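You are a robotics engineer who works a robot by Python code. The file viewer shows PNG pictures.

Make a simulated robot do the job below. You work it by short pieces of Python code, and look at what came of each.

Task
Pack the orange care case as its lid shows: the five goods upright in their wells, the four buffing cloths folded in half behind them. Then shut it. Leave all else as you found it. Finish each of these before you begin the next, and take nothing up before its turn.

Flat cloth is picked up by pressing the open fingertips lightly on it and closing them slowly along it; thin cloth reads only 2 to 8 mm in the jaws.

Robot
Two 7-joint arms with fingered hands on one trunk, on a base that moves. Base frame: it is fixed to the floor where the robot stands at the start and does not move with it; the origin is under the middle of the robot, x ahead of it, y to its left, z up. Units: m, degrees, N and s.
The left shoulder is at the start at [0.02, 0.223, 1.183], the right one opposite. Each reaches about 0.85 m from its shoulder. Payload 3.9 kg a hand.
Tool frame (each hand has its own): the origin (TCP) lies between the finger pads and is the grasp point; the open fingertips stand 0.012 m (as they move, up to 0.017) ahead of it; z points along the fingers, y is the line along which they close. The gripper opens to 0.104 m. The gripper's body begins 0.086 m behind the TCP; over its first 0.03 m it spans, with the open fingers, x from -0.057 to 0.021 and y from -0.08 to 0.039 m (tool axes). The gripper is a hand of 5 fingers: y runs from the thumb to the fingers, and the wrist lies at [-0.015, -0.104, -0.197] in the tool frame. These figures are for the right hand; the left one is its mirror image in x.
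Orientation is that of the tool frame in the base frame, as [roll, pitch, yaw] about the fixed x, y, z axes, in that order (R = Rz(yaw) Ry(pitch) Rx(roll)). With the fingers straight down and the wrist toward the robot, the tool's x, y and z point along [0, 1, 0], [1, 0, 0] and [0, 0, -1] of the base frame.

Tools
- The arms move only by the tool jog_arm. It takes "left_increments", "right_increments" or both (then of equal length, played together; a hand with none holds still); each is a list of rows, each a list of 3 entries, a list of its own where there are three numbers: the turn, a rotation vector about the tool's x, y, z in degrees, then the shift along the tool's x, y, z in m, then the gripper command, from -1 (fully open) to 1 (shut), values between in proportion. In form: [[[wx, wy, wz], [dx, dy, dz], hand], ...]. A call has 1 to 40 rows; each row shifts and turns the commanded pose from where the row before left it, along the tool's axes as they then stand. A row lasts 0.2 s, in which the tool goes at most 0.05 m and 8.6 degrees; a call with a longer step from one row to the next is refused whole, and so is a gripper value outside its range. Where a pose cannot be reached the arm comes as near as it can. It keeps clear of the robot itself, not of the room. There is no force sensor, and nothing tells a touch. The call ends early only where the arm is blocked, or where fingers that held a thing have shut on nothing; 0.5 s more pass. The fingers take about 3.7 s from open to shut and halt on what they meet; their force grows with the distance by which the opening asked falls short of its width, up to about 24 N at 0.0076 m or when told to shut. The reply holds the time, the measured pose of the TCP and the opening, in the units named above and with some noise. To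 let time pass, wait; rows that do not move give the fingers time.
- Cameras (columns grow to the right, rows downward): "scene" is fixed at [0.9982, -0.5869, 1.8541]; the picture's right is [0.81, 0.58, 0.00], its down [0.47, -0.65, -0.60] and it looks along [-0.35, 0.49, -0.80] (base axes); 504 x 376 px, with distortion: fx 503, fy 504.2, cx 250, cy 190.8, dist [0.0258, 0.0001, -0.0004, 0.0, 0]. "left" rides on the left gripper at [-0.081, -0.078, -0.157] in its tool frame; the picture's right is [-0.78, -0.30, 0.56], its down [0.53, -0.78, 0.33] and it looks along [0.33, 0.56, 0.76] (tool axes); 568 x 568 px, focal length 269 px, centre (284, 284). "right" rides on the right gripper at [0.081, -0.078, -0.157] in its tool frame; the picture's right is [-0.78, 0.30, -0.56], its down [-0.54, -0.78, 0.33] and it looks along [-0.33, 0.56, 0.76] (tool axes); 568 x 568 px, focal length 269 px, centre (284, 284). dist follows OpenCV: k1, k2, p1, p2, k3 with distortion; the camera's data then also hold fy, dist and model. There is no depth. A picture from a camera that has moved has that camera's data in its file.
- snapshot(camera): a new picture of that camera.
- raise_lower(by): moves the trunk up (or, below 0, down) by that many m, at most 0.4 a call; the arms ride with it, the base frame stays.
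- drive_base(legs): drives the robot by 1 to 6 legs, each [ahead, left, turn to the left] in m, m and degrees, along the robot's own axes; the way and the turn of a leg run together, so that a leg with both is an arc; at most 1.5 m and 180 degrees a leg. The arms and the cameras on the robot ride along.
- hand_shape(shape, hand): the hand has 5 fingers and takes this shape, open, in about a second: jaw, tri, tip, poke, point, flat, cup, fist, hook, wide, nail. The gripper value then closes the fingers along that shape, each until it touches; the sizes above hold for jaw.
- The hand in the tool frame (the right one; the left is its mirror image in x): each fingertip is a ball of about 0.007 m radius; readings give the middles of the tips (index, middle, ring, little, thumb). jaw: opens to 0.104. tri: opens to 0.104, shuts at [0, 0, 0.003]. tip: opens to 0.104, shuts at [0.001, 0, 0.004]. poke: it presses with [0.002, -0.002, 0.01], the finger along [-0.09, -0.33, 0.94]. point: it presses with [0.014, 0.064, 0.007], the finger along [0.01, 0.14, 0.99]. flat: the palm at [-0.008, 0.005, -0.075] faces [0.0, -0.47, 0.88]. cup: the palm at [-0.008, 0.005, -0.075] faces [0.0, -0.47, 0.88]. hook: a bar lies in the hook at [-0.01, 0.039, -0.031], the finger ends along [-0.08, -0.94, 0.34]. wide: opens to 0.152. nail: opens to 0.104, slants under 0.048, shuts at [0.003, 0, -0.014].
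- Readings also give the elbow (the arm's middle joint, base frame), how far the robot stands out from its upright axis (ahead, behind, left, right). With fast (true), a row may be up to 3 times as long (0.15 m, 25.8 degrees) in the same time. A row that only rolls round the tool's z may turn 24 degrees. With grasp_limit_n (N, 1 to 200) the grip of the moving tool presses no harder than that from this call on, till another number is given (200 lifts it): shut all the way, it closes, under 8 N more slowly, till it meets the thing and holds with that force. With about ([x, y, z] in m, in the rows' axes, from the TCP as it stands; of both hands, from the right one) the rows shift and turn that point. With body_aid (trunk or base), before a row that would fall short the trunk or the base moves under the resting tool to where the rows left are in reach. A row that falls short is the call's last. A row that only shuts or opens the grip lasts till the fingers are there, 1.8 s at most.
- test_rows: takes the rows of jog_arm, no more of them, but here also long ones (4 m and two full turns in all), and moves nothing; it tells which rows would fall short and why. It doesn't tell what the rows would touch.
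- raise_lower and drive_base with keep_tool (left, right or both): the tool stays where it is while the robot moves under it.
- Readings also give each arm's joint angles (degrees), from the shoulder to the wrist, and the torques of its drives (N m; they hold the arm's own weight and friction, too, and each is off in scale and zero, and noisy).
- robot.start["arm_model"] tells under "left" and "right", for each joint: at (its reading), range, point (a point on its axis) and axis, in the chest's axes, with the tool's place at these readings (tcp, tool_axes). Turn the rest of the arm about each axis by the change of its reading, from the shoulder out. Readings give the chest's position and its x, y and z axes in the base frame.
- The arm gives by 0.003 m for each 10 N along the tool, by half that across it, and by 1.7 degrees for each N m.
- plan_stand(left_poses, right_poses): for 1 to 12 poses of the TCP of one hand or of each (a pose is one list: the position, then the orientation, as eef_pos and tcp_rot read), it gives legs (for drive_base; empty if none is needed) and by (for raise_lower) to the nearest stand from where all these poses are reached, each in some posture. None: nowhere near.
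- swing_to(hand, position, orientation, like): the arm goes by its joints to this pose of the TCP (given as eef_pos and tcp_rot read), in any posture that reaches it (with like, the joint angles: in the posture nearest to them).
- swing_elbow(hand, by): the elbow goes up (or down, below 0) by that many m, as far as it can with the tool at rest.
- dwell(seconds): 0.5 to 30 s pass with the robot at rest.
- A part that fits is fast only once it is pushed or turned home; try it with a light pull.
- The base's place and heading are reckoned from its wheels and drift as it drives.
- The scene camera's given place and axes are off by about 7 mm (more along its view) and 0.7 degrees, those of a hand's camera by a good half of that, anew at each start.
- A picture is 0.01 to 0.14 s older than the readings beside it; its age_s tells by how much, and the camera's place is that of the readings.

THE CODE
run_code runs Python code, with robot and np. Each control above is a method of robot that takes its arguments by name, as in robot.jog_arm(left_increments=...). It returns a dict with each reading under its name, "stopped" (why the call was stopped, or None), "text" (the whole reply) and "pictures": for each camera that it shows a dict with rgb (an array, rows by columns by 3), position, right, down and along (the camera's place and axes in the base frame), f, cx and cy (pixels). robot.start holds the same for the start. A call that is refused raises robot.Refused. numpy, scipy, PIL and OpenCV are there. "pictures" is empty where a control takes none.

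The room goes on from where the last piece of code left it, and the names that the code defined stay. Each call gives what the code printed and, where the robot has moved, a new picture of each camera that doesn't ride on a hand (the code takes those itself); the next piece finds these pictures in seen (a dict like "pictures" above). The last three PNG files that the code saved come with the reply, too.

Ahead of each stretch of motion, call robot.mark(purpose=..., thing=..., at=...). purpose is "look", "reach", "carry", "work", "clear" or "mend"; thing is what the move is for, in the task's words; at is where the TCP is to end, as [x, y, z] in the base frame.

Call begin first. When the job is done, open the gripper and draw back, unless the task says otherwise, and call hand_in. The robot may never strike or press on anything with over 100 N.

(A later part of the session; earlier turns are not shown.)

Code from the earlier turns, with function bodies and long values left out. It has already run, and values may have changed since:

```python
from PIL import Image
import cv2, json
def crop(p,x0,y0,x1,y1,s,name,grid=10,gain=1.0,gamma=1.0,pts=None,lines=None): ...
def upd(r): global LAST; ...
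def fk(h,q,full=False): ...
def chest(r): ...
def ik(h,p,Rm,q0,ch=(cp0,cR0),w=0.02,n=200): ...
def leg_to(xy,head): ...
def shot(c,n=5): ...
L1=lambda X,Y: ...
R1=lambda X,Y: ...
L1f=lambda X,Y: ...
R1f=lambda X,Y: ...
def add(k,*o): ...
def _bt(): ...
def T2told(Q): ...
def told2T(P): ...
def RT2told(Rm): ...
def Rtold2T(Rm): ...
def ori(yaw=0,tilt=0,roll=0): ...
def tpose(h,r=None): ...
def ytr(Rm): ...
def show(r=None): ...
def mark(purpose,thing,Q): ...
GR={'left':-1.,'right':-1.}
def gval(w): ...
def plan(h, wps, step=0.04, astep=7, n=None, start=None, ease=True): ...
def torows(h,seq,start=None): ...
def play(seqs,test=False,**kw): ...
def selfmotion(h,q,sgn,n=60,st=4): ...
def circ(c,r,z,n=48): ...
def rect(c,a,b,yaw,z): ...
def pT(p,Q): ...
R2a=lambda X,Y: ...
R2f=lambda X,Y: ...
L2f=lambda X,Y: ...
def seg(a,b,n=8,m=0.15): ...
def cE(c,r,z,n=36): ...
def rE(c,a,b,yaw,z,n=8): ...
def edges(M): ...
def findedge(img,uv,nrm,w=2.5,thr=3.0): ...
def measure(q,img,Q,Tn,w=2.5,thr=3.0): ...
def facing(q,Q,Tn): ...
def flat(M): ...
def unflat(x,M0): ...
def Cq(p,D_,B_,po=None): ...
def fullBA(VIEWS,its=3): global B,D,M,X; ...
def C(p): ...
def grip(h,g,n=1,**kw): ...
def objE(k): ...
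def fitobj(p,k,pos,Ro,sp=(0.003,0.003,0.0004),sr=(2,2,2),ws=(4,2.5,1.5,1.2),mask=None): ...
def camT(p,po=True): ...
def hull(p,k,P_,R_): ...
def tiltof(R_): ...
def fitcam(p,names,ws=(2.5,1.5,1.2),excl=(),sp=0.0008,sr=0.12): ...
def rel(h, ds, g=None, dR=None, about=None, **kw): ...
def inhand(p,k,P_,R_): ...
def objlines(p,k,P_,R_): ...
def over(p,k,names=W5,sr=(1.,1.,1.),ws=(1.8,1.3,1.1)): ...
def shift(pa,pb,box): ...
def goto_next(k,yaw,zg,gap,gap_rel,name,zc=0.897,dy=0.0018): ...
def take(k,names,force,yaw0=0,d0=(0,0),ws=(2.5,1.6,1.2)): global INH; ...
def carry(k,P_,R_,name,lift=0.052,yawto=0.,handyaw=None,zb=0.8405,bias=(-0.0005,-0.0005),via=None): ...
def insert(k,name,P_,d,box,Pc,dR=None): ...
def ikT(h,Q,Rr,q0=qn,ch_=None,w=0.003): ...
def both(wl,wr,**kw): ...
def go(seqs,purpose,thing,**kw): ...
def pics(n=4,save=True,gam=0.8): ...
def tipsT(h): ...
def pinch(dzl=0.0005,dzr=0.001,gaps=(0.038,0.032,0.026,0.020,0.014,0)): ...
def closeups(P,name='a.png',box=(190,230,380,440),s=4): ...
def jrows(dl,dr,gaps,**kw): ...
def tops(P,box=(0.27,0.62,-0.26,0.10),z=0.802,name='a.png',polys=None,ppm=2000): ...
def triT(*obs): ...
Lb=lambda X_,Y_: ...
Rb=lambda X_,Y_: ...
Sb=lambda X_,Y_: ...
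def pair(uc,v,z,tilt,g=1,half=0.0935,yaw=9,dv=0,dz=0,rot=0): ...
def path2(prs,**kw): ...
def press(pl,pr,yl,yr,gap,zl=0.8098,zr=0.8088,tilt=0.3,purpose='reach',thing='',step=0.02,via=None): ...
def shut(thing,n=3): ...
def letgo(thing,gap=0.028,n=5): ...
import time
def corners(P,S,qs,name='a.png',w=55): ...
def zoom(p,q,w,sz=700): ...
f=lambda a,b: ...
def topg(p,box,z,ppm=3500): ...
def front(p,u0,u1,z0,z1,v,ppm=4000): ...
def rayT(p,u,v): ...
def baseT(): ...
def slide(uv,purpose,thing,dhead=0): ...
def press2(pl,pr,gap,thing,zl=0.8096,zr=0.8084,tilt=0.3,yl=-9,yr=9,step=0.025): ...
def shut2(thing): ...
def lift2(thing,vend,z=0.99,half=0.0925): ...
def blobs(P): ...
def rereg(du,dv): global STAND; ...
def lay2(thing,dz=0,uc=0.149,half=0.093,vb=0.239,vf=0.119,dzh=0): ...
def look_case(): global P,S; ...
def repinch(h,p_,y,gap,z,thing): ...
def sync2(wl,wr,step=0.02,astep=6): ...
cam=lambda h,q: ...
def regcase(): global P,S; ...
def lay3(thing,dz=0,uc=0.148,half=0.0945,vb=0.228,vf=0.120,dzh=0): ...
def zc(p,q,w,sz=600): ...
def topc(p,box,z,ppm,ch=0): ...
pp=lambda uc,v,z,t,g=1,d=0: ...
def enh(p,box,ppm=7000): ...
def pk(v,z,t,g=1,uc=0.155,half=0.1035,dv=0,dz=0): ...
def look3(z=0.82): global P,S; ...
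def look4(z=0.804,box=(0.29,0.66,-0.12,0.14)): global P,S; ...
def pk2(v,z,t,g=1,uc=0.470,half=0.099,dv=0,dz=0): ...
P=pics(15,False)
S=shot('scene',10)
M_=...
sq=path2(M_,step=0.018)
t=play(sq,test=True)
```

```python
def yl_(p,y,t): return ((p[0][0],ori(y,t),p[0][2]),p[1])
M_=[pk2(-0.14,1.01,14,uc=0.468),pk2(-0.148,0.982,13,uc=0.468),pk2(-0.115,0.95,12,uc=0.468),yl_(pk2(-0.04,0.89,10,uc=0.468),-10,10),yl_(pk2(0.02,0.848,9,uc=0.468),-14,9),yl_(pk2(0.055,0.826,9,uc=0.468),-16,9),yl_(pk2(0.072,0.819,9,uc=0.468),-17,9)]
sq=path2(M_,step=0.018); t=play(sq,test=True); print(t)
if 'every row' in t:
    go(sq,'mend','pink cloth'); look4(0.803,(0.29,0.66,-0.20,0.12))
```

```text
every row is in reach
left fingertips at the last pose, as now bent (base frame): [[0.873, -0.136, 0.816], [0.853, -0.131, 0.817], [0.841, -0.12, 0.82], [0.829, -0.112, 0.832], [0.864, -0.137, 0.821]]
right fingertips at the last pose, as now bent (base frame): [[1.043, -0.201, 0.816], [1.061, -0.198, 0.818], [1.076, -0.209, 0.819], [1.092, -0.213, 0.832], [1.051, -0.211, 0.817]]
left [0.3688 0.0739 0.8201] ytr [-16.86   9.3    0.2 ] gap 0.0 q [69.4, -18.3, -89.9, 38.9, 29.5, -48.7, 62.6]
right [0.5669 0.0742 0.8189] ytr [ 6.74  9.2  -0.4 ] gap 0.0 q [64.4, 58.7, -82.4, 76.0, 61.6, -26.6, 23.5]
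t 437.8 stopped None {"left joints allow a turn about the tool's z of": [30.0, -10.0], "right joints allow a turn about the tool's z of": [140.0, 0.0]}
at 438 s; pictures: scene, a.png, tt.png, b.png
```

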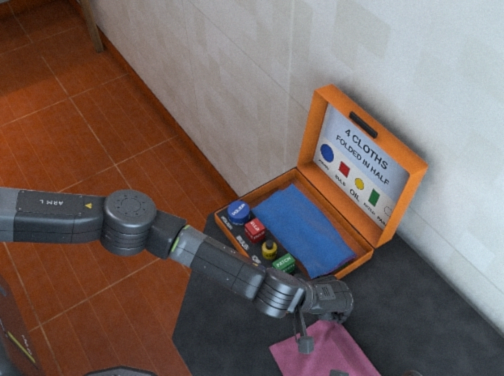

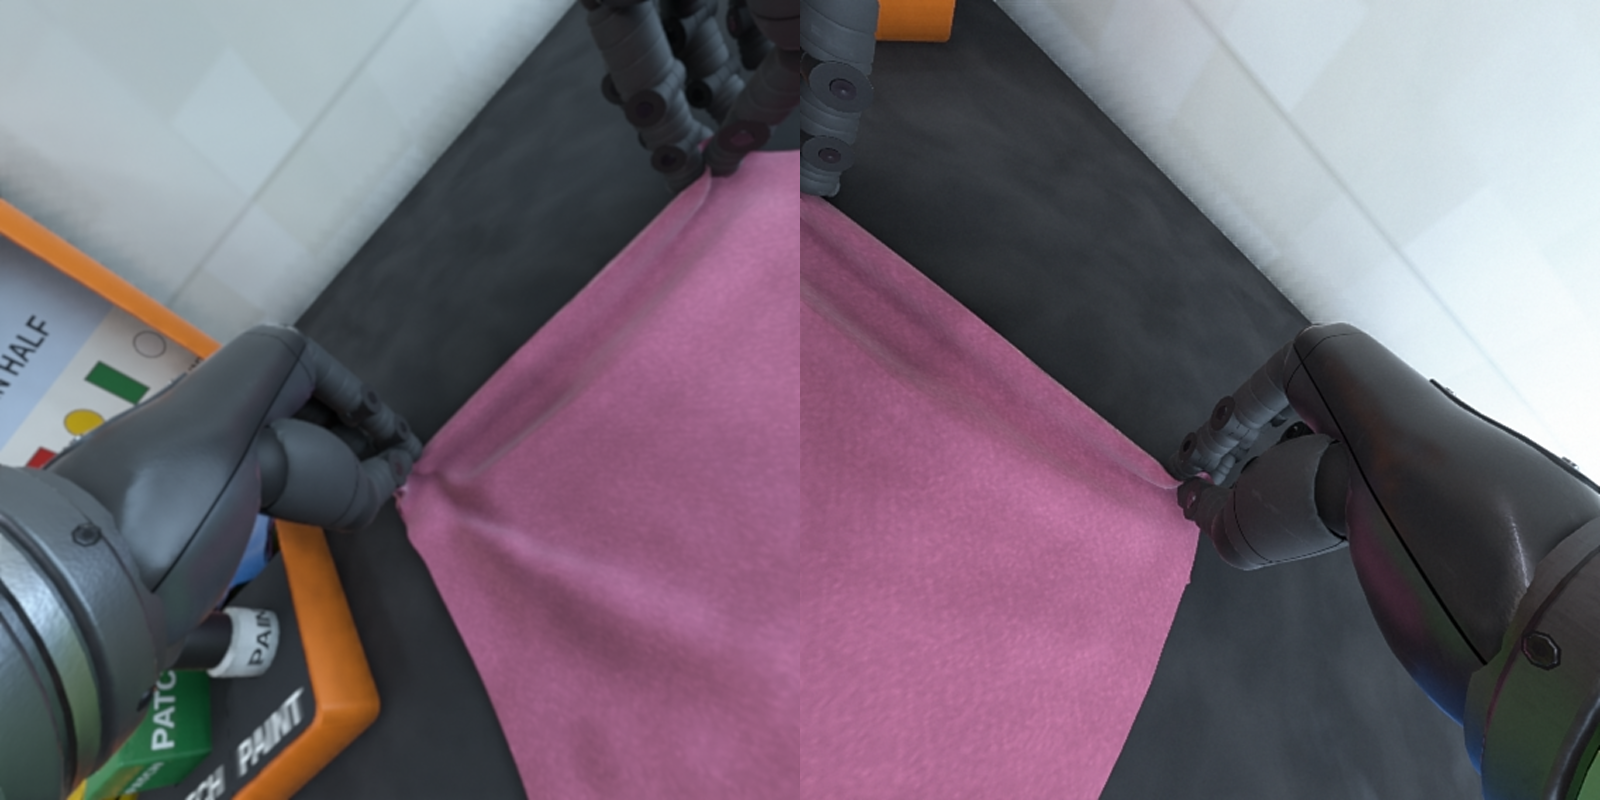

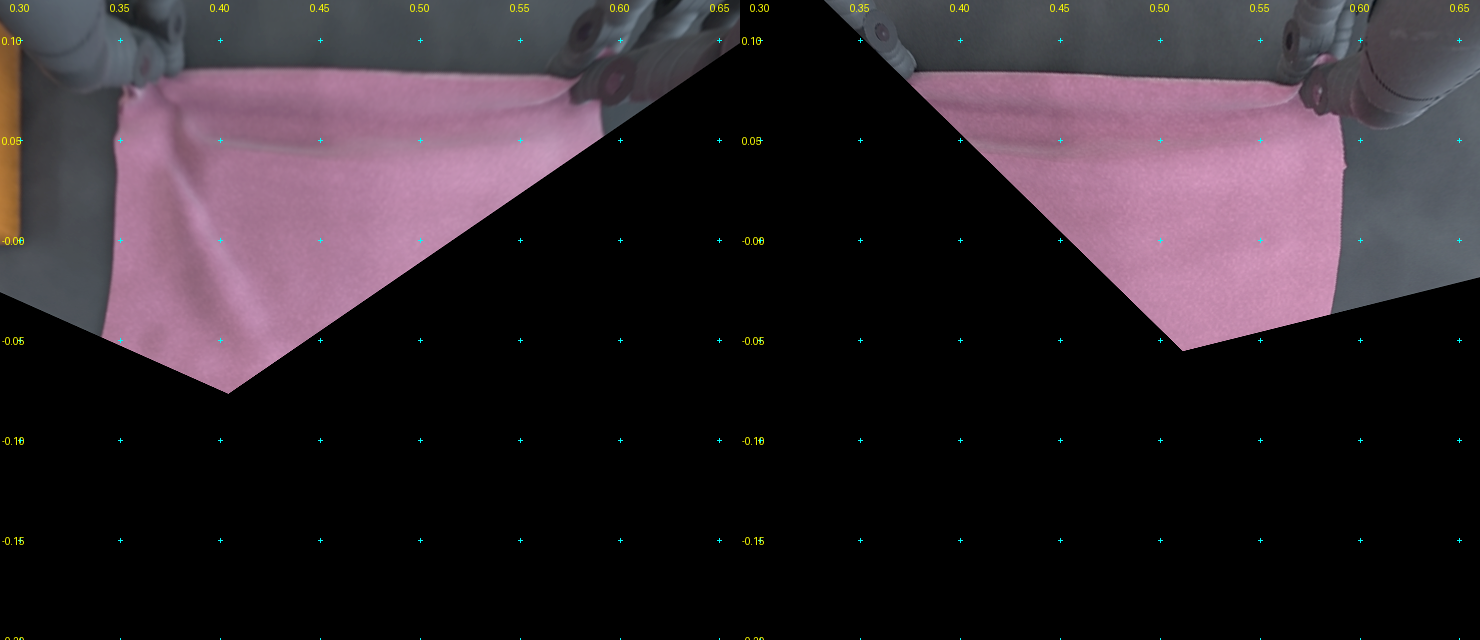

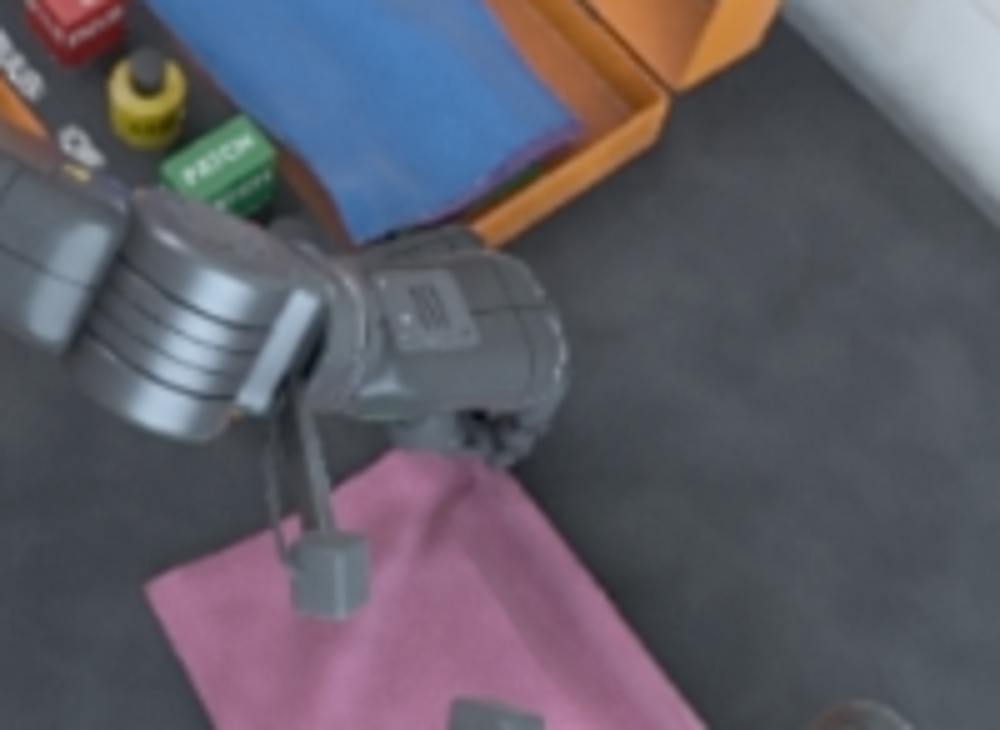

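```python
o,d=rayT(S,240+146/5-.5,230+586/5-.5); print('NL',(o+d*(0.8025-o[2])/d[2]).round(4))
g1=gval(0.022); g=gval(0.06); mark('mend','pink cloth',[0.566,-0.005,0.875])
a,b=tpose('left'),tpose('right')
r=play({'left':[(a[0]+[0,0,0.001*i],a[1],g1) for i in range(1,5)],'right':[(b[0]+[0,0,0.001*i],b[1],g1) for i in range(1,5)]})
N_=[yl_(pk2(0.068,0.85,8,g=gval(0.03),uc=0.468),-16,8),yl_(pk2(0.03,0.878,4,g=gval(0.05),uc=0.468),-11,4),pk2(-0.01,0.878,1,g=g,uc=0.467)]
go(path2(N_,step=0.02),'mend','pink cloth'); look4(0.803,(0.29,0.66,-0.20,0.12))
```

```text
NL [ 0.3373 -0.0781  0.8025]
left [ 0.3669 -0.01    0.8778] ytr [-6.76  1.   -0.1 ] gap 0.0605 q [73.6, -14.1, -86.6, 63.1, 34.1, -77.1, 75.4]
right [ 0.5653 -0.0094  0.8781] ytr [6.24 1.2  0.3 ] gap 0.0592 q [70.1, 72.1, -82.6, 97.1, 64.6, -42.1, 27.8]
t 441.3 stopped None {"left joints allow a turn about the tool's z of": [100.0, -20.0], "right joints allow a turn about the tool's z of": [170.0, -140.0]}
at 441 s; pictures: scene, a.png, tt.png, b.png
```

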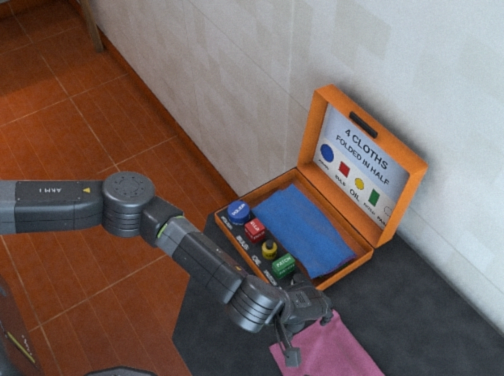

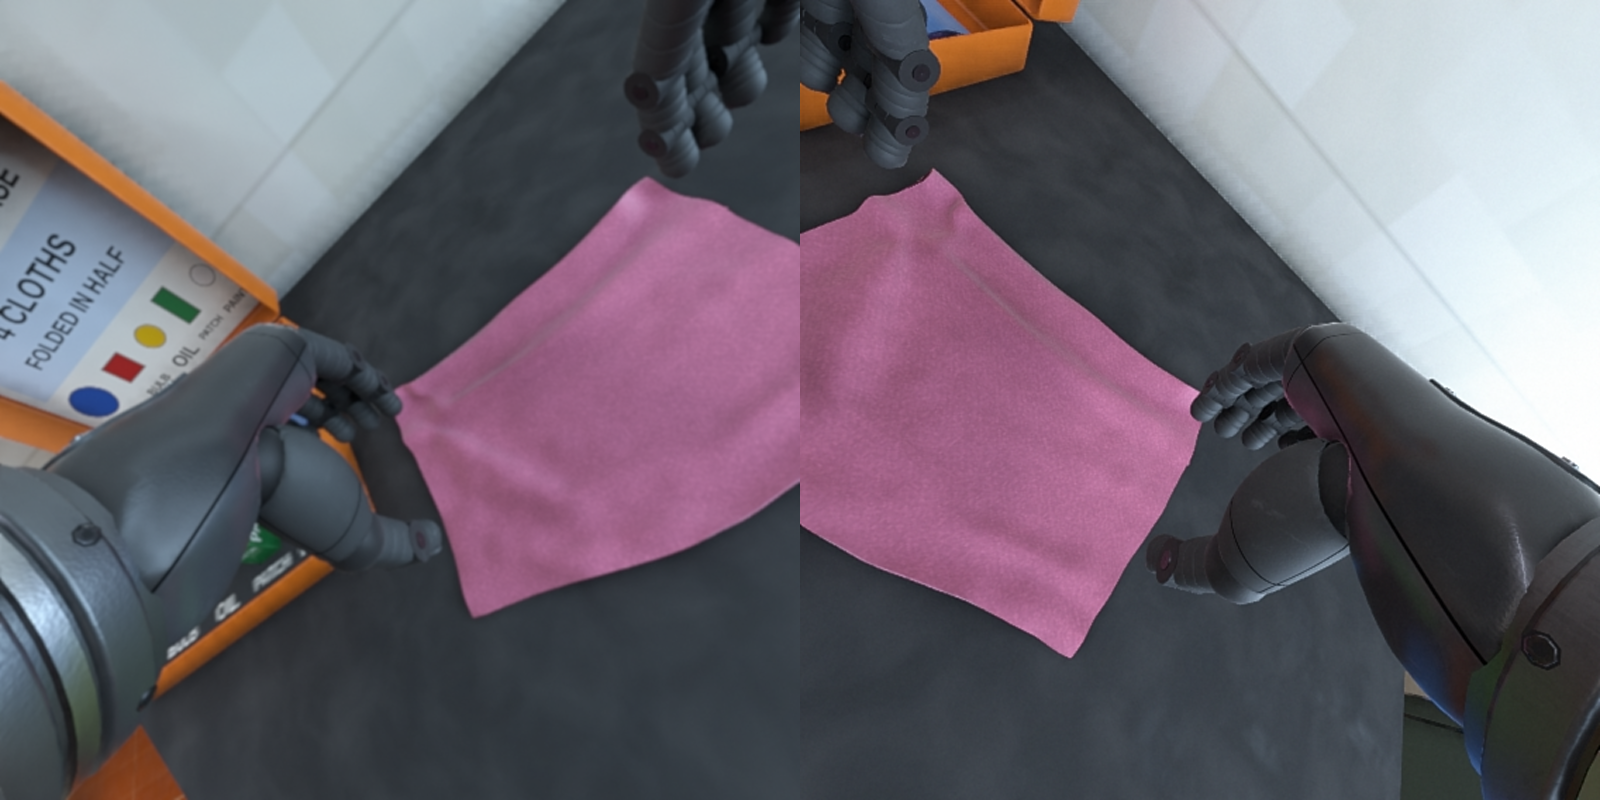

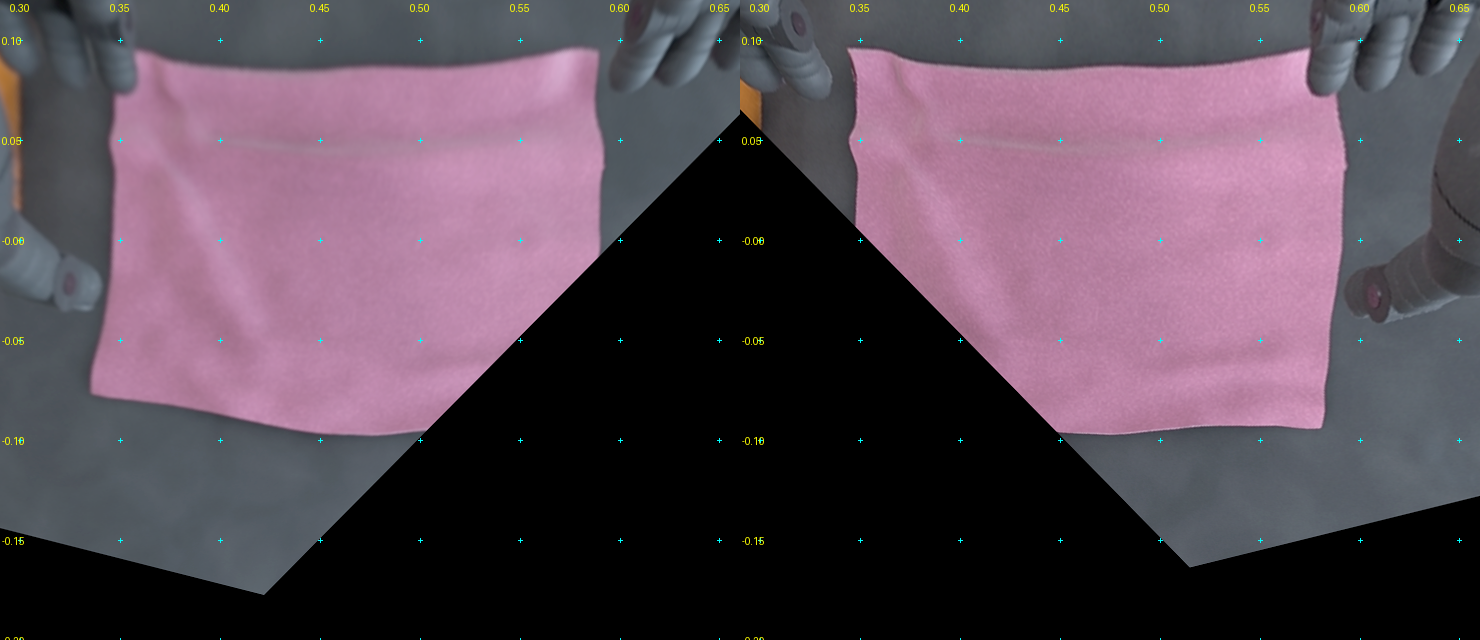

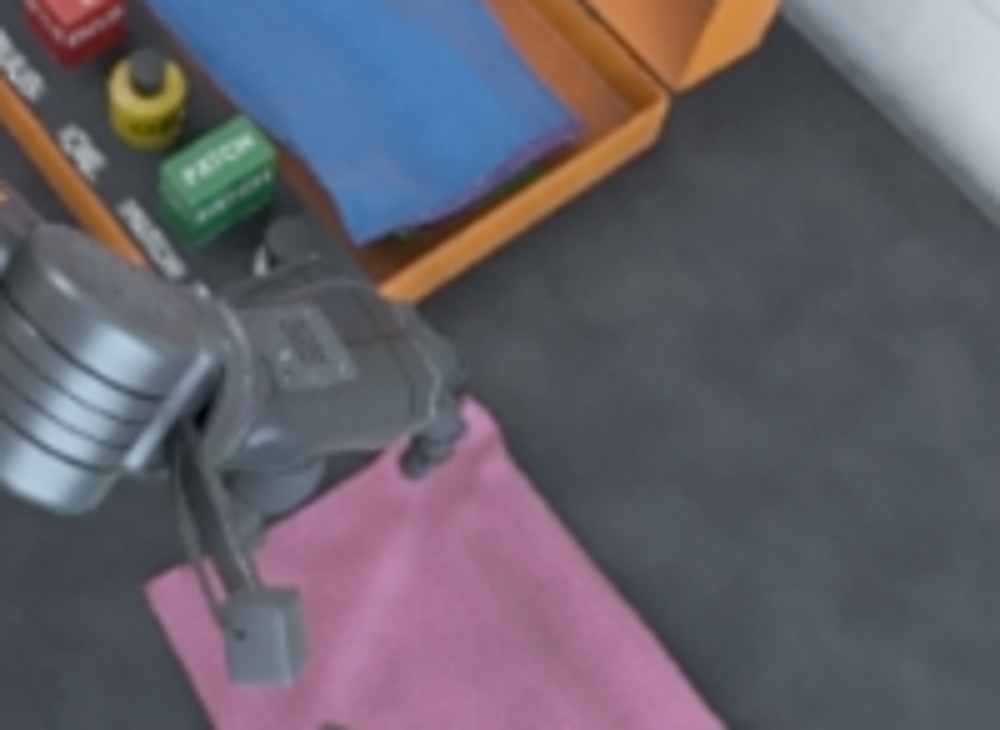

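```python
g=GR['left']; al,ar=np.array([0.364,-0.030]),np.array([0.561,-0.046]); bl,br=np.array([0.366,-0.163]),np.array([0.561,-0.163])
sq=both([([*al,0.83],ori(-6.5,0.4),g)],[([*ar,0.83],ori(6.5,0.5),g)],step=0.02)
for h,p_,q_,y,z in [('left',al,bl,-6.5,0.8094),('right',ar,br,6.5,0.8086)]:
    sq[h]+=[(np.array([*p_,zz]),ori(y,0.4),g) for zz in (0.821,0.814,z,z)]
    sq[h]+=[(np.array([*(p_+(q_-p_)*s),z]),ori(y,0.4),g) for s in (0.04,0.12,0.22,0.32,0.42,0.52,0.62,0.72,0.82,0.91,0.97,1.0)]
r=go(sq,'mend','pink cloth'); look4(0.803,(0.29,0.66,-0.24,0.12))
```

```text
left [ 0.3671 -0.1627  0.8125] ytr [-6.26  0.6  -0.3 ] gap 0.0598 q [57.3, -12.3, -92.0, 85.9, 18.3, -93.4, 90.2]
right [ 0.5615 -0.162   0.8111] ytr [ 6.84  0.5  -0.2 ] gap 0.0598 q [51.7, 89.4, -86.3, 119.3, 34.2, -30.0, 54.7]
t 445.9 stopped None {"left joints allow a turn about the tool's z of": [150.0, -20.0], "right joints allow a turn about the tool's z of": [130.0, 0.0]}
at 446 s; pictures: scene, a.png, tt.png, b.png
```

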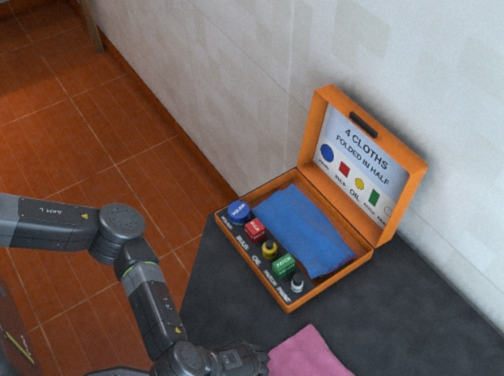

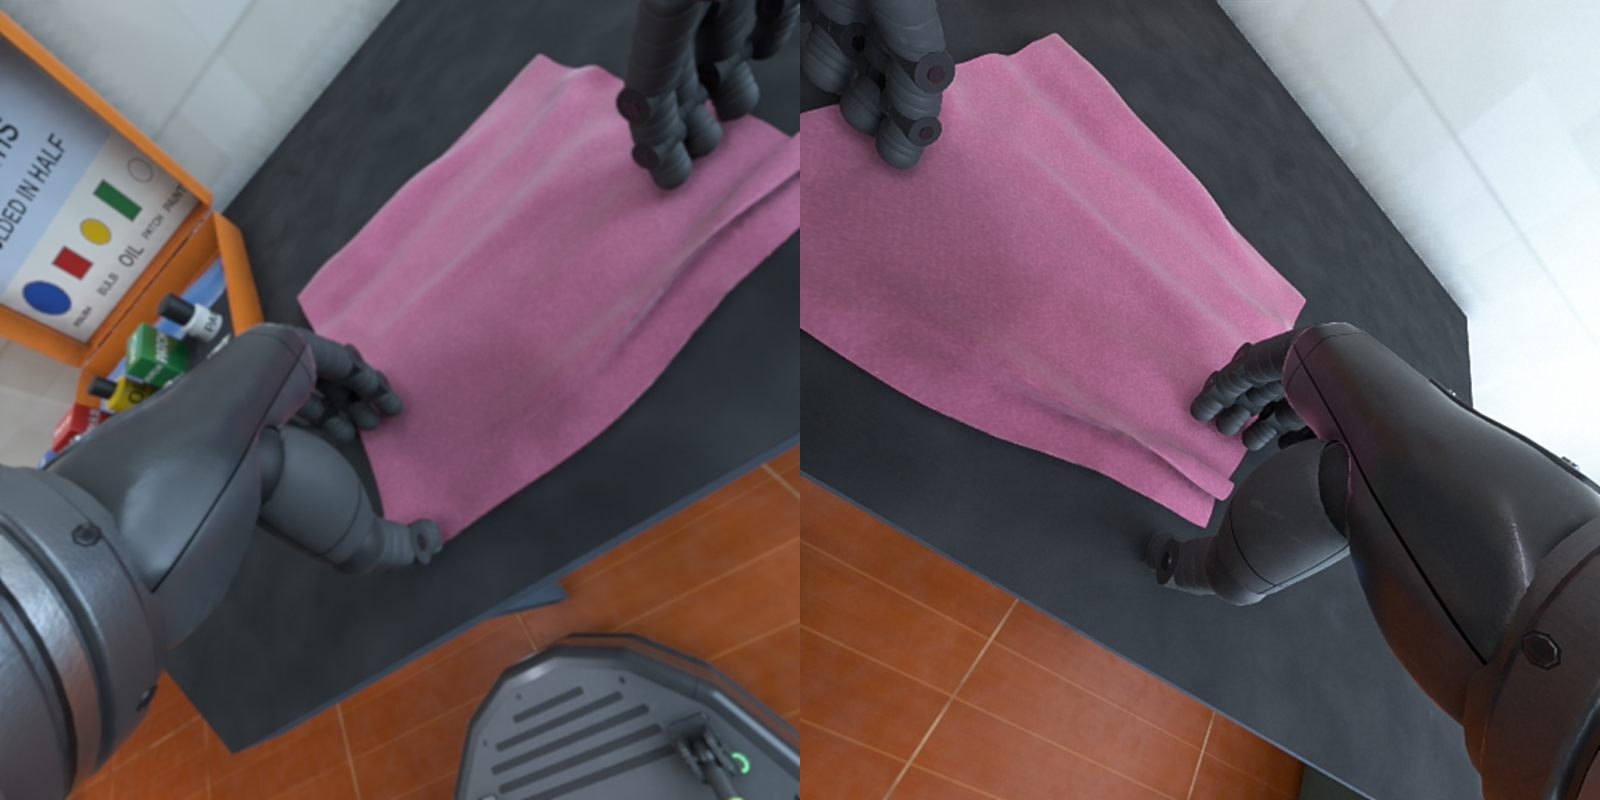

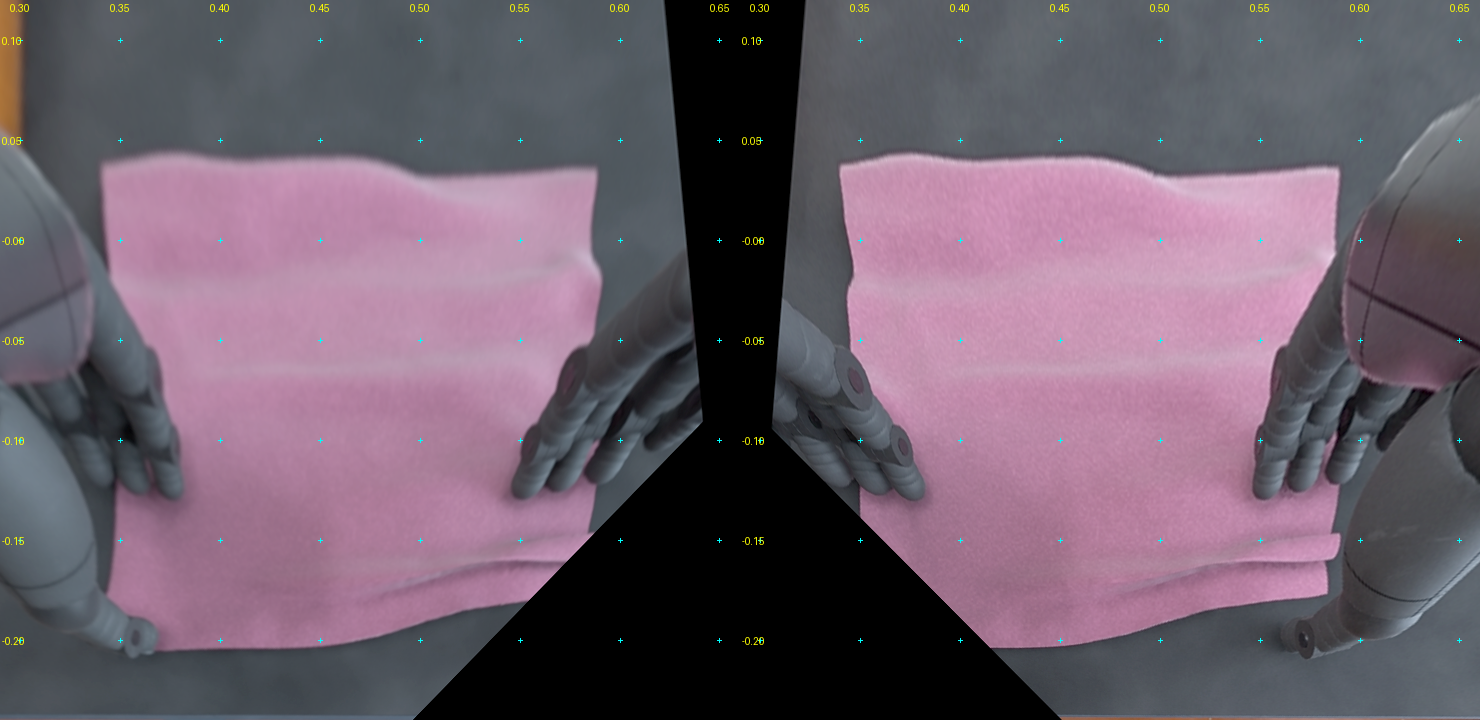

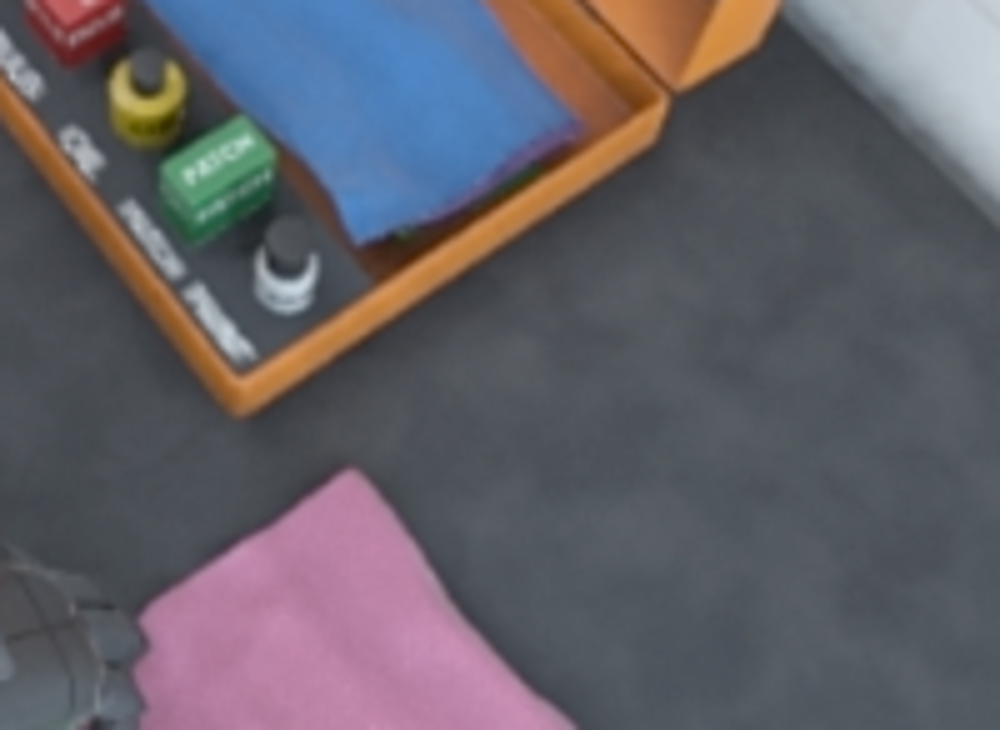

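```python
g=gval(0.064); pl=np.array([0.370,-0.0835]); pr=np.array([0.564,-0.0875]); a,b=tpose('left')[0],tpose('right')[0]
tl,tr=0.9,1.5
sq=both([([a[0],a[1]+0.003,0.826],ori(-6.5,0.6),g),([0.369,-0.12,0.834],ori(-6.5,tl),g),([*pl,0.826],ori(-6.5,tl),g)],[([b[0],b[1]+0.003,0.826],ori(6.5,0.6),g),([0.563,-0.122,0.834],ori(6.5,tr),g),([*pr,0.826],ori(6.5,tr),g)],step=0.018)
for h,p_,y,z,t in [('left',pl,-6.5,0.8096,tl),('right',pr,6.5,0.8086,tr)]: sq[h]+=[(np.array([*p_,zz]),ori(y,t),g) for zz in (0.819,0.814,0.811,z)]
r=go(sq,'reach','pink cloth'); print(tipsT('left')[[0,1,2,4]],tipsT('right')[[0,1,2,4]])
look4(0.803,(0.29,0.66,-0.24,0.08))
```

```text
left [ 0.3702 -0.0845  0.8117] ytr [-6.76  0.4   0.2 ] gap 0.0633 q [60.9, -13.5, -87.7, 71.7, 21.5, -82.6, 81.2]
right [ 0.5644 -0.0898  0.8108] ytr [6.24 0.8  0.  ] gap 0.063 q [59.0, 79.6, -86.3, 107.1, 47.3, -32.5, 43.2]
t 448.7 stopped None {"left joints allow a turn about the tool's z of": [120.0, -10.0], "right joints allow a turn about the tool's z of": [150.0, 0.0]}
[[ 0.3812 -0.0467  0.8075]
 [ 0.3645 -0.0443  0.8084]
 [ 0.3472 -0.0425  0.8117]
 [ 0.3654 -0.1246  0.8092]] [[ 0.5538 -0.0511  0.807 ]
 [ 0.5709 -0.0494  0.8077]
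 [ 0.5877 -0.0484  0.8114]
 [ 0.5697 -0.1292  0.8065]]
at 449 s; pictures: scene, a.png, tt.png, b.png
```

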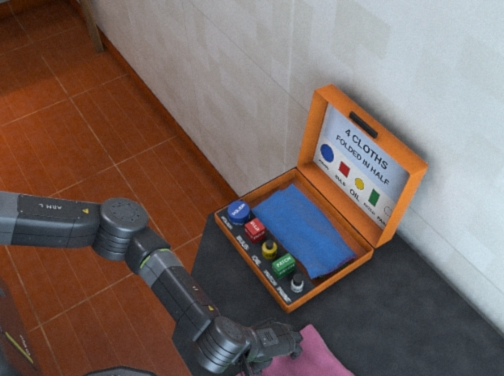

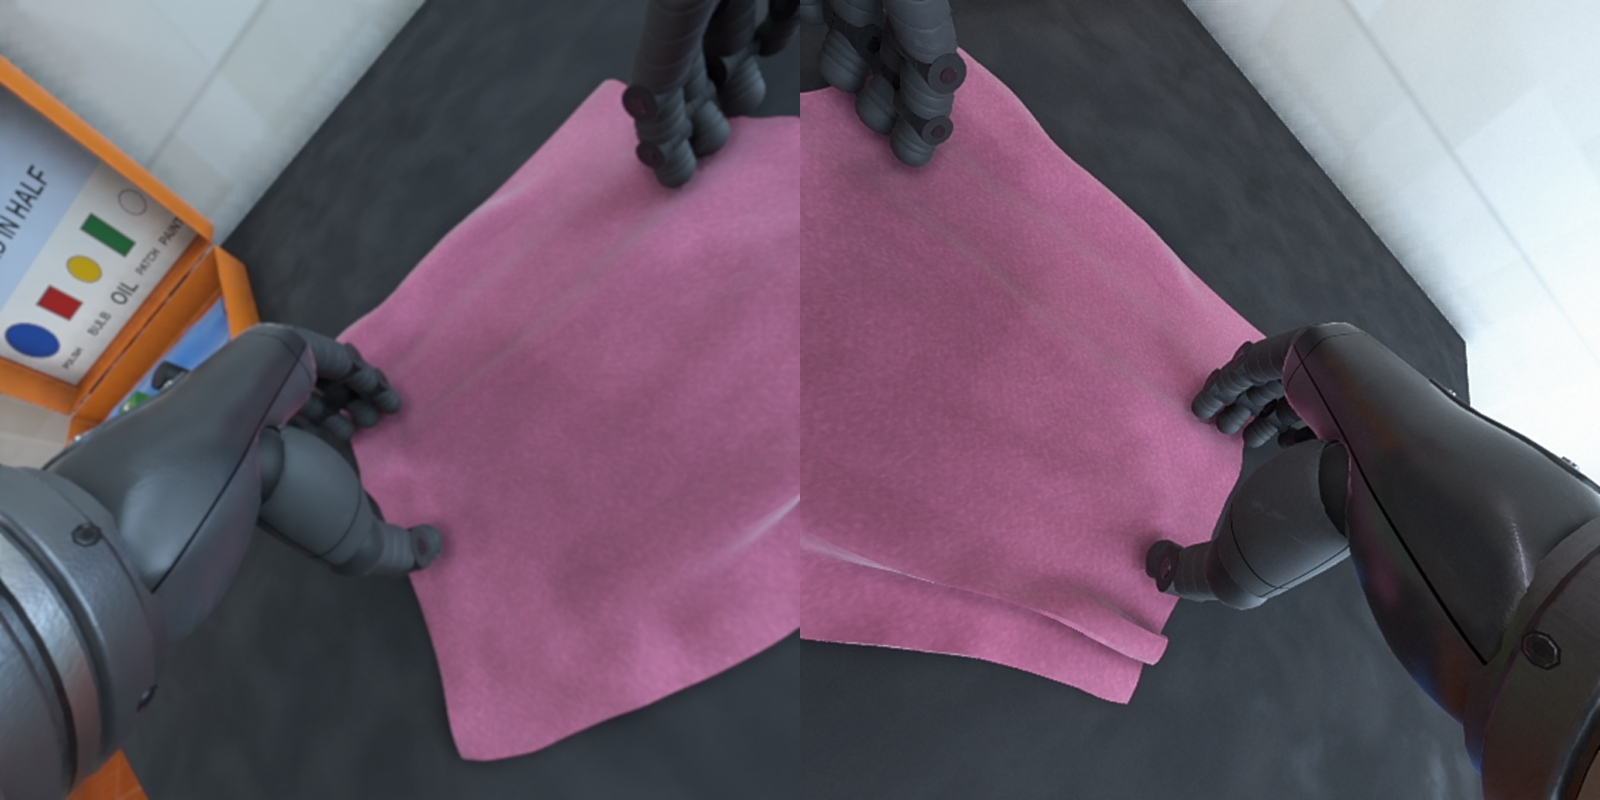

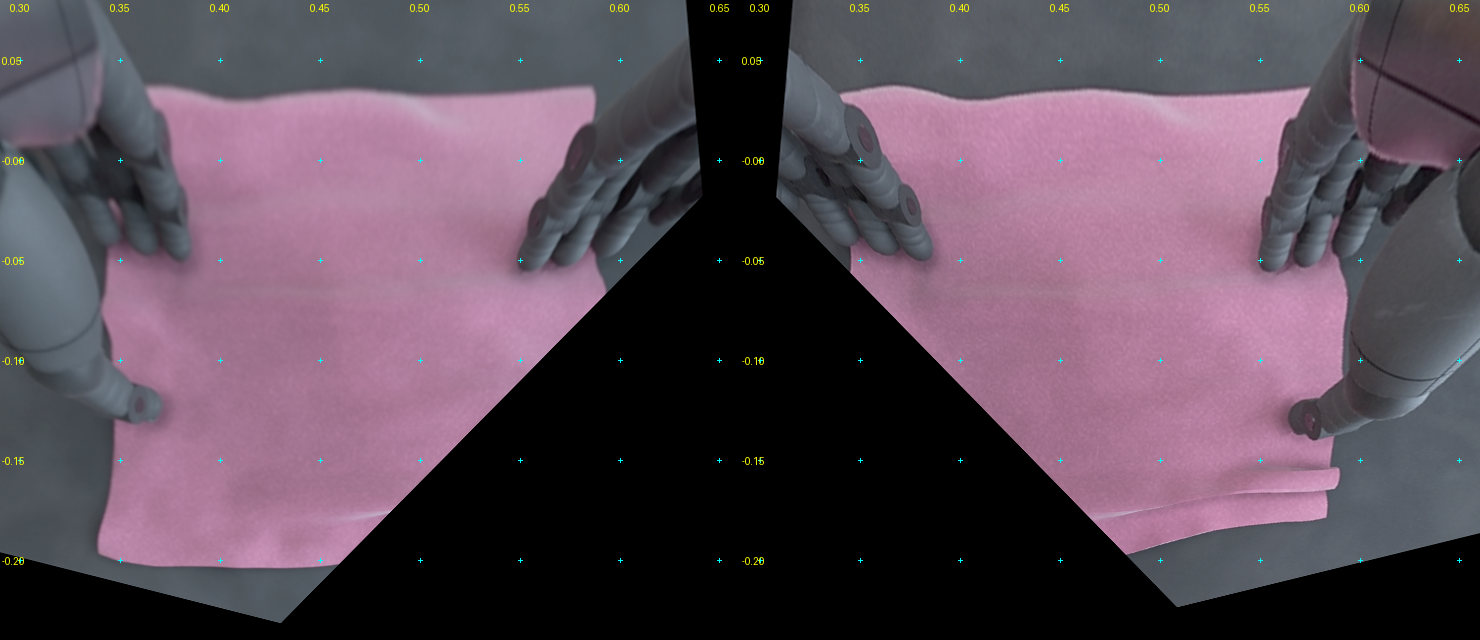

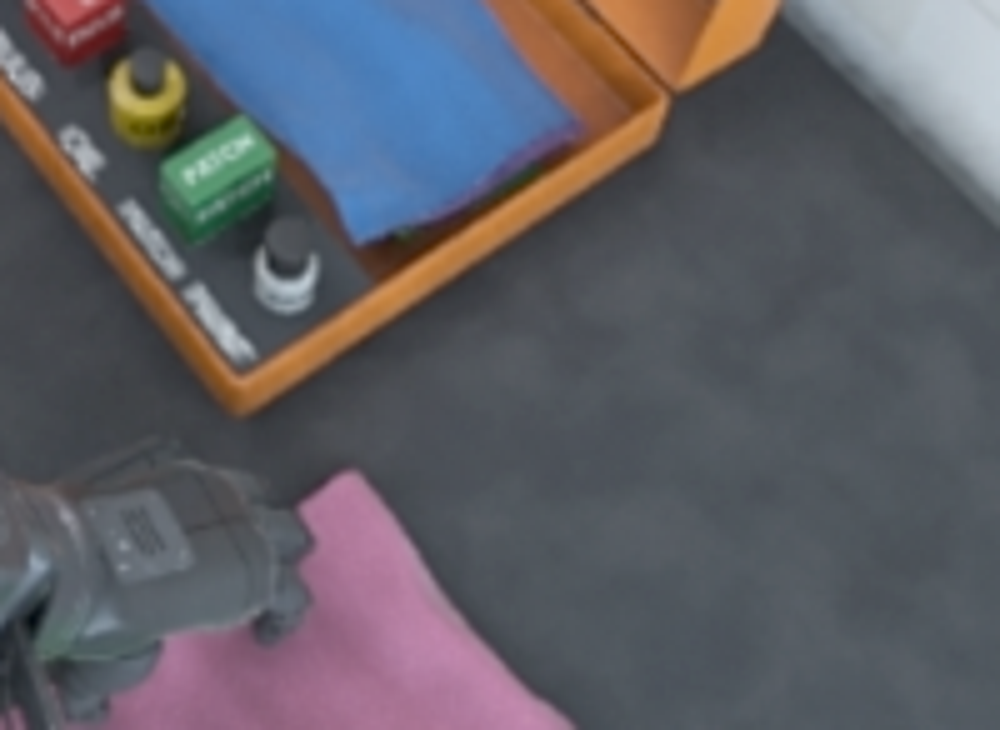

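```python
g=gval(0.032)
sq={'left':[(np.array([pl[0]+0.00017*i,pl[1]+0.0015*i,0.8092]),ori(-6.5,1.6),g) for i in range(1,8)],'right':[(np.array([pr[0]-0.00017*i,pr[1]+0.0015*i,0.8084]),ori(6.5,1.5),g) for i in range(1,8)]}
r=go(sq,'work','pink cloth'); print(tipsT('left')[[0,1,2,4]],tipsT('right')[[0,1,2,4]])
time.sleep(0.5); P=pics(10,False)
crop(P['left'],200,200,420,450,4,'l.png',grid=0,gamma=0.8); crop(P['right'],150,200,370,450,4,'r.png',grid=0,gamma=0.8)
tops(P,(0.29,0.66,-0.24,0.08),0.803,'tt.png')
```

```text
left [ 0.3723 -0.074   0.8104] ytr [-6.56  2.2  -0.1 ] gap 0.0154 q [60.9, -13.8, -88.0, 70.1, 19.9, -80.9, 81.5]
right [ 0.5627 -0.0764  0.8091] ytr [6.84 2.2  0.2 ] gap 0.0171 q [58.9, 78.0, -86.0, 105.0, 46.8, -30.9, 42.9]
t 450.6 stopped None {"left joints allow a turn about the tool's z of": [110.0, -10.0], "right joints allow a turn about the tool's z of": [150.0, 0.0]}
[[ 0.3791 -0.0645  0.8086]
 [ 0.3631 -0.0604  0.8076]
 [ 0.3452 -0.0617  0.8111]
 [ 0.3722 -0.0833  0.8087]] [[ 0.5567 -0.0679  0.8073]
 [ 0.5726 -0.063   0.8077]
 [ 0.5893 -0.0653  0.809 ]
 [ 0.562  -0.0853  0.8099]]
at 451 s; pictures: scene, l.png, r.png, tt.png
```

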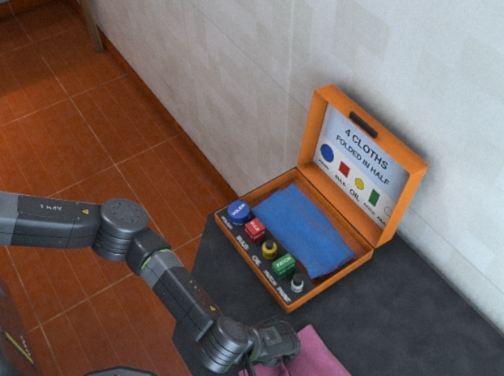

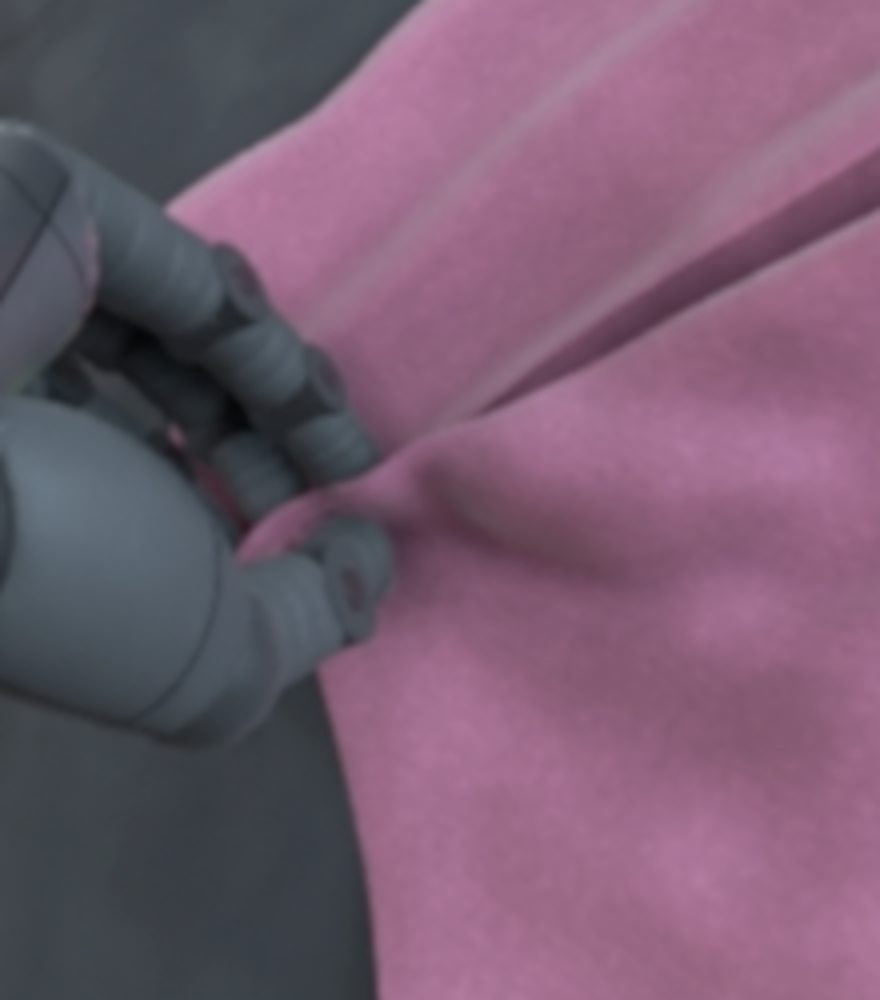

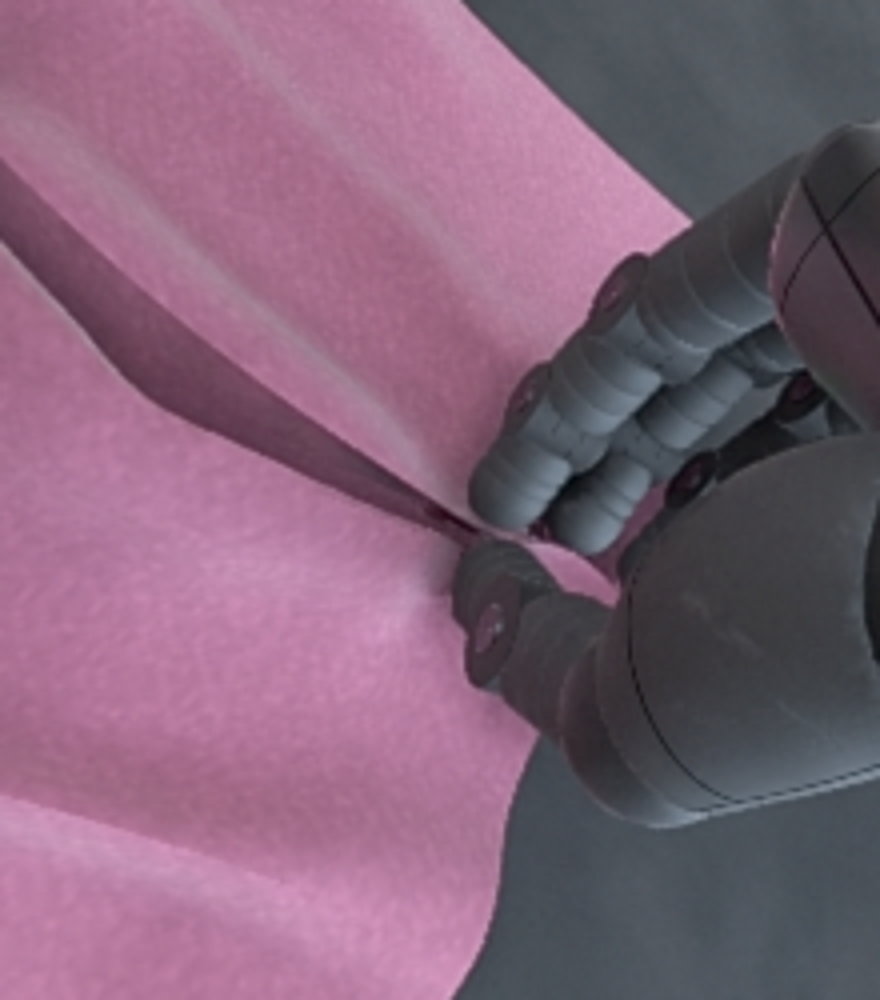

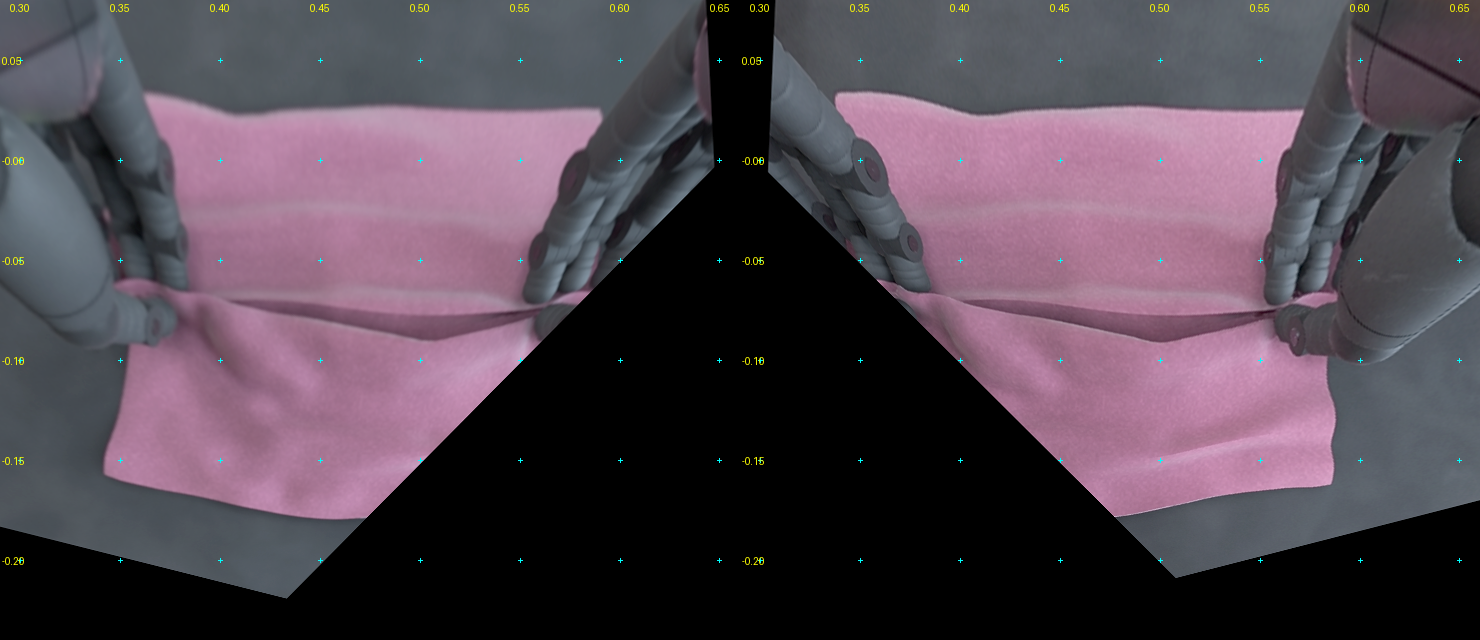

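```python
mark('work','pink cloth',tpose('right')[0]); rows=[[[0,0,0],[0,0,-0.0008],1],[[0,0,0],[0,0,0],1]]
r=upd(robot.jog_arm(left_increments=rows,right_increments=rows)); GR['left']=GR['right']=1.; show()
def pk3(v,z,t,g=1,uc=0.4675,half=0.0952,dv=0,dz=0): return pair(uc,v,z,t,g=g,half=half,yaw=7.5,dv=dv,dz=dz)
sq=path2([pk3(-0.075,0.83,3,dv=-0.001),pk3(-0.068,0.885,9),pk3(-0.04,0.955,16,uc=0.462)],step=0.015)
print([round(float(np.linalg.norm(cam('left',a)-cam('right',b))),3) for a,b in zip(sq['left'],sq['right'])])
go(sq,'carry','pink cloth')
time.sleep(1.8); P=pics(10,False); S=shot('scene',10)
Image.fromarray(np.hstack([cv2.resize(P[h]['rgb'],(800,800),interpolation=cv2.INTER_CUBIC) for h in ['left','right']])).save('a.png')
fb=(0.31,0.62,0.79,0.98,-0.04)
Image.fromarray(np.hstack([front(P[h],*fb,ppm=2500) for h in ['left','right']])).save('tt.png')
crop(S,240,280,400,376,7,'b.png',grid=10,gamma=0.8)
```

```text
left [ 0.3715 -0.0726  0.8109] ytr [-6.56  2.4   0.  ] gap 0.0073 q [60.9, -13.6, -88.0, 70.2, 19.7, -81.0, 81.6]
right [ 0.5636 -0.0753  0.8103] ytr [6.64 2.3  0.2 ] gap 0.0035 q [59.0, 78.0, -85.9, 105.0, 47.0, -31.0, 42.8]
t 451.8 stopped None {"left joints allow a turn about the tool's z of": [110.0, -10.0], "right joints allow a turn about the tool's z of": [150.0, 0.0]}
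[0.051, 0.052, 0.053, 0.054, 0.055, 0.056, 0.057, 0.058, 0.058, 0.059, 0.06, 0.06, 0.061]
left [ 0.366  -0.039   0.9498] ytr [-7.26 15.2  -0.1 ] gap 0.0 q [75.4, -10.6, -86.2, 83.1, 21.0, -89.3, 83.9]
right [ 0.5567 -0.0403  0.9495] ytr [ 7.24 15.4  -0.2 ] gap 0.0 q [66.5, 85.2, -76.5, 114.5, 51.1, -34.2, 40.8]
t 454.8 stopped None {"left joints allow a turn about the tool's z of": [140.0, -30.0], "right joints allow a turn about the tool's z of": [140.0, 0.0]}
at 457 s; pictures: scene, a.png, tt.png, b.png
```

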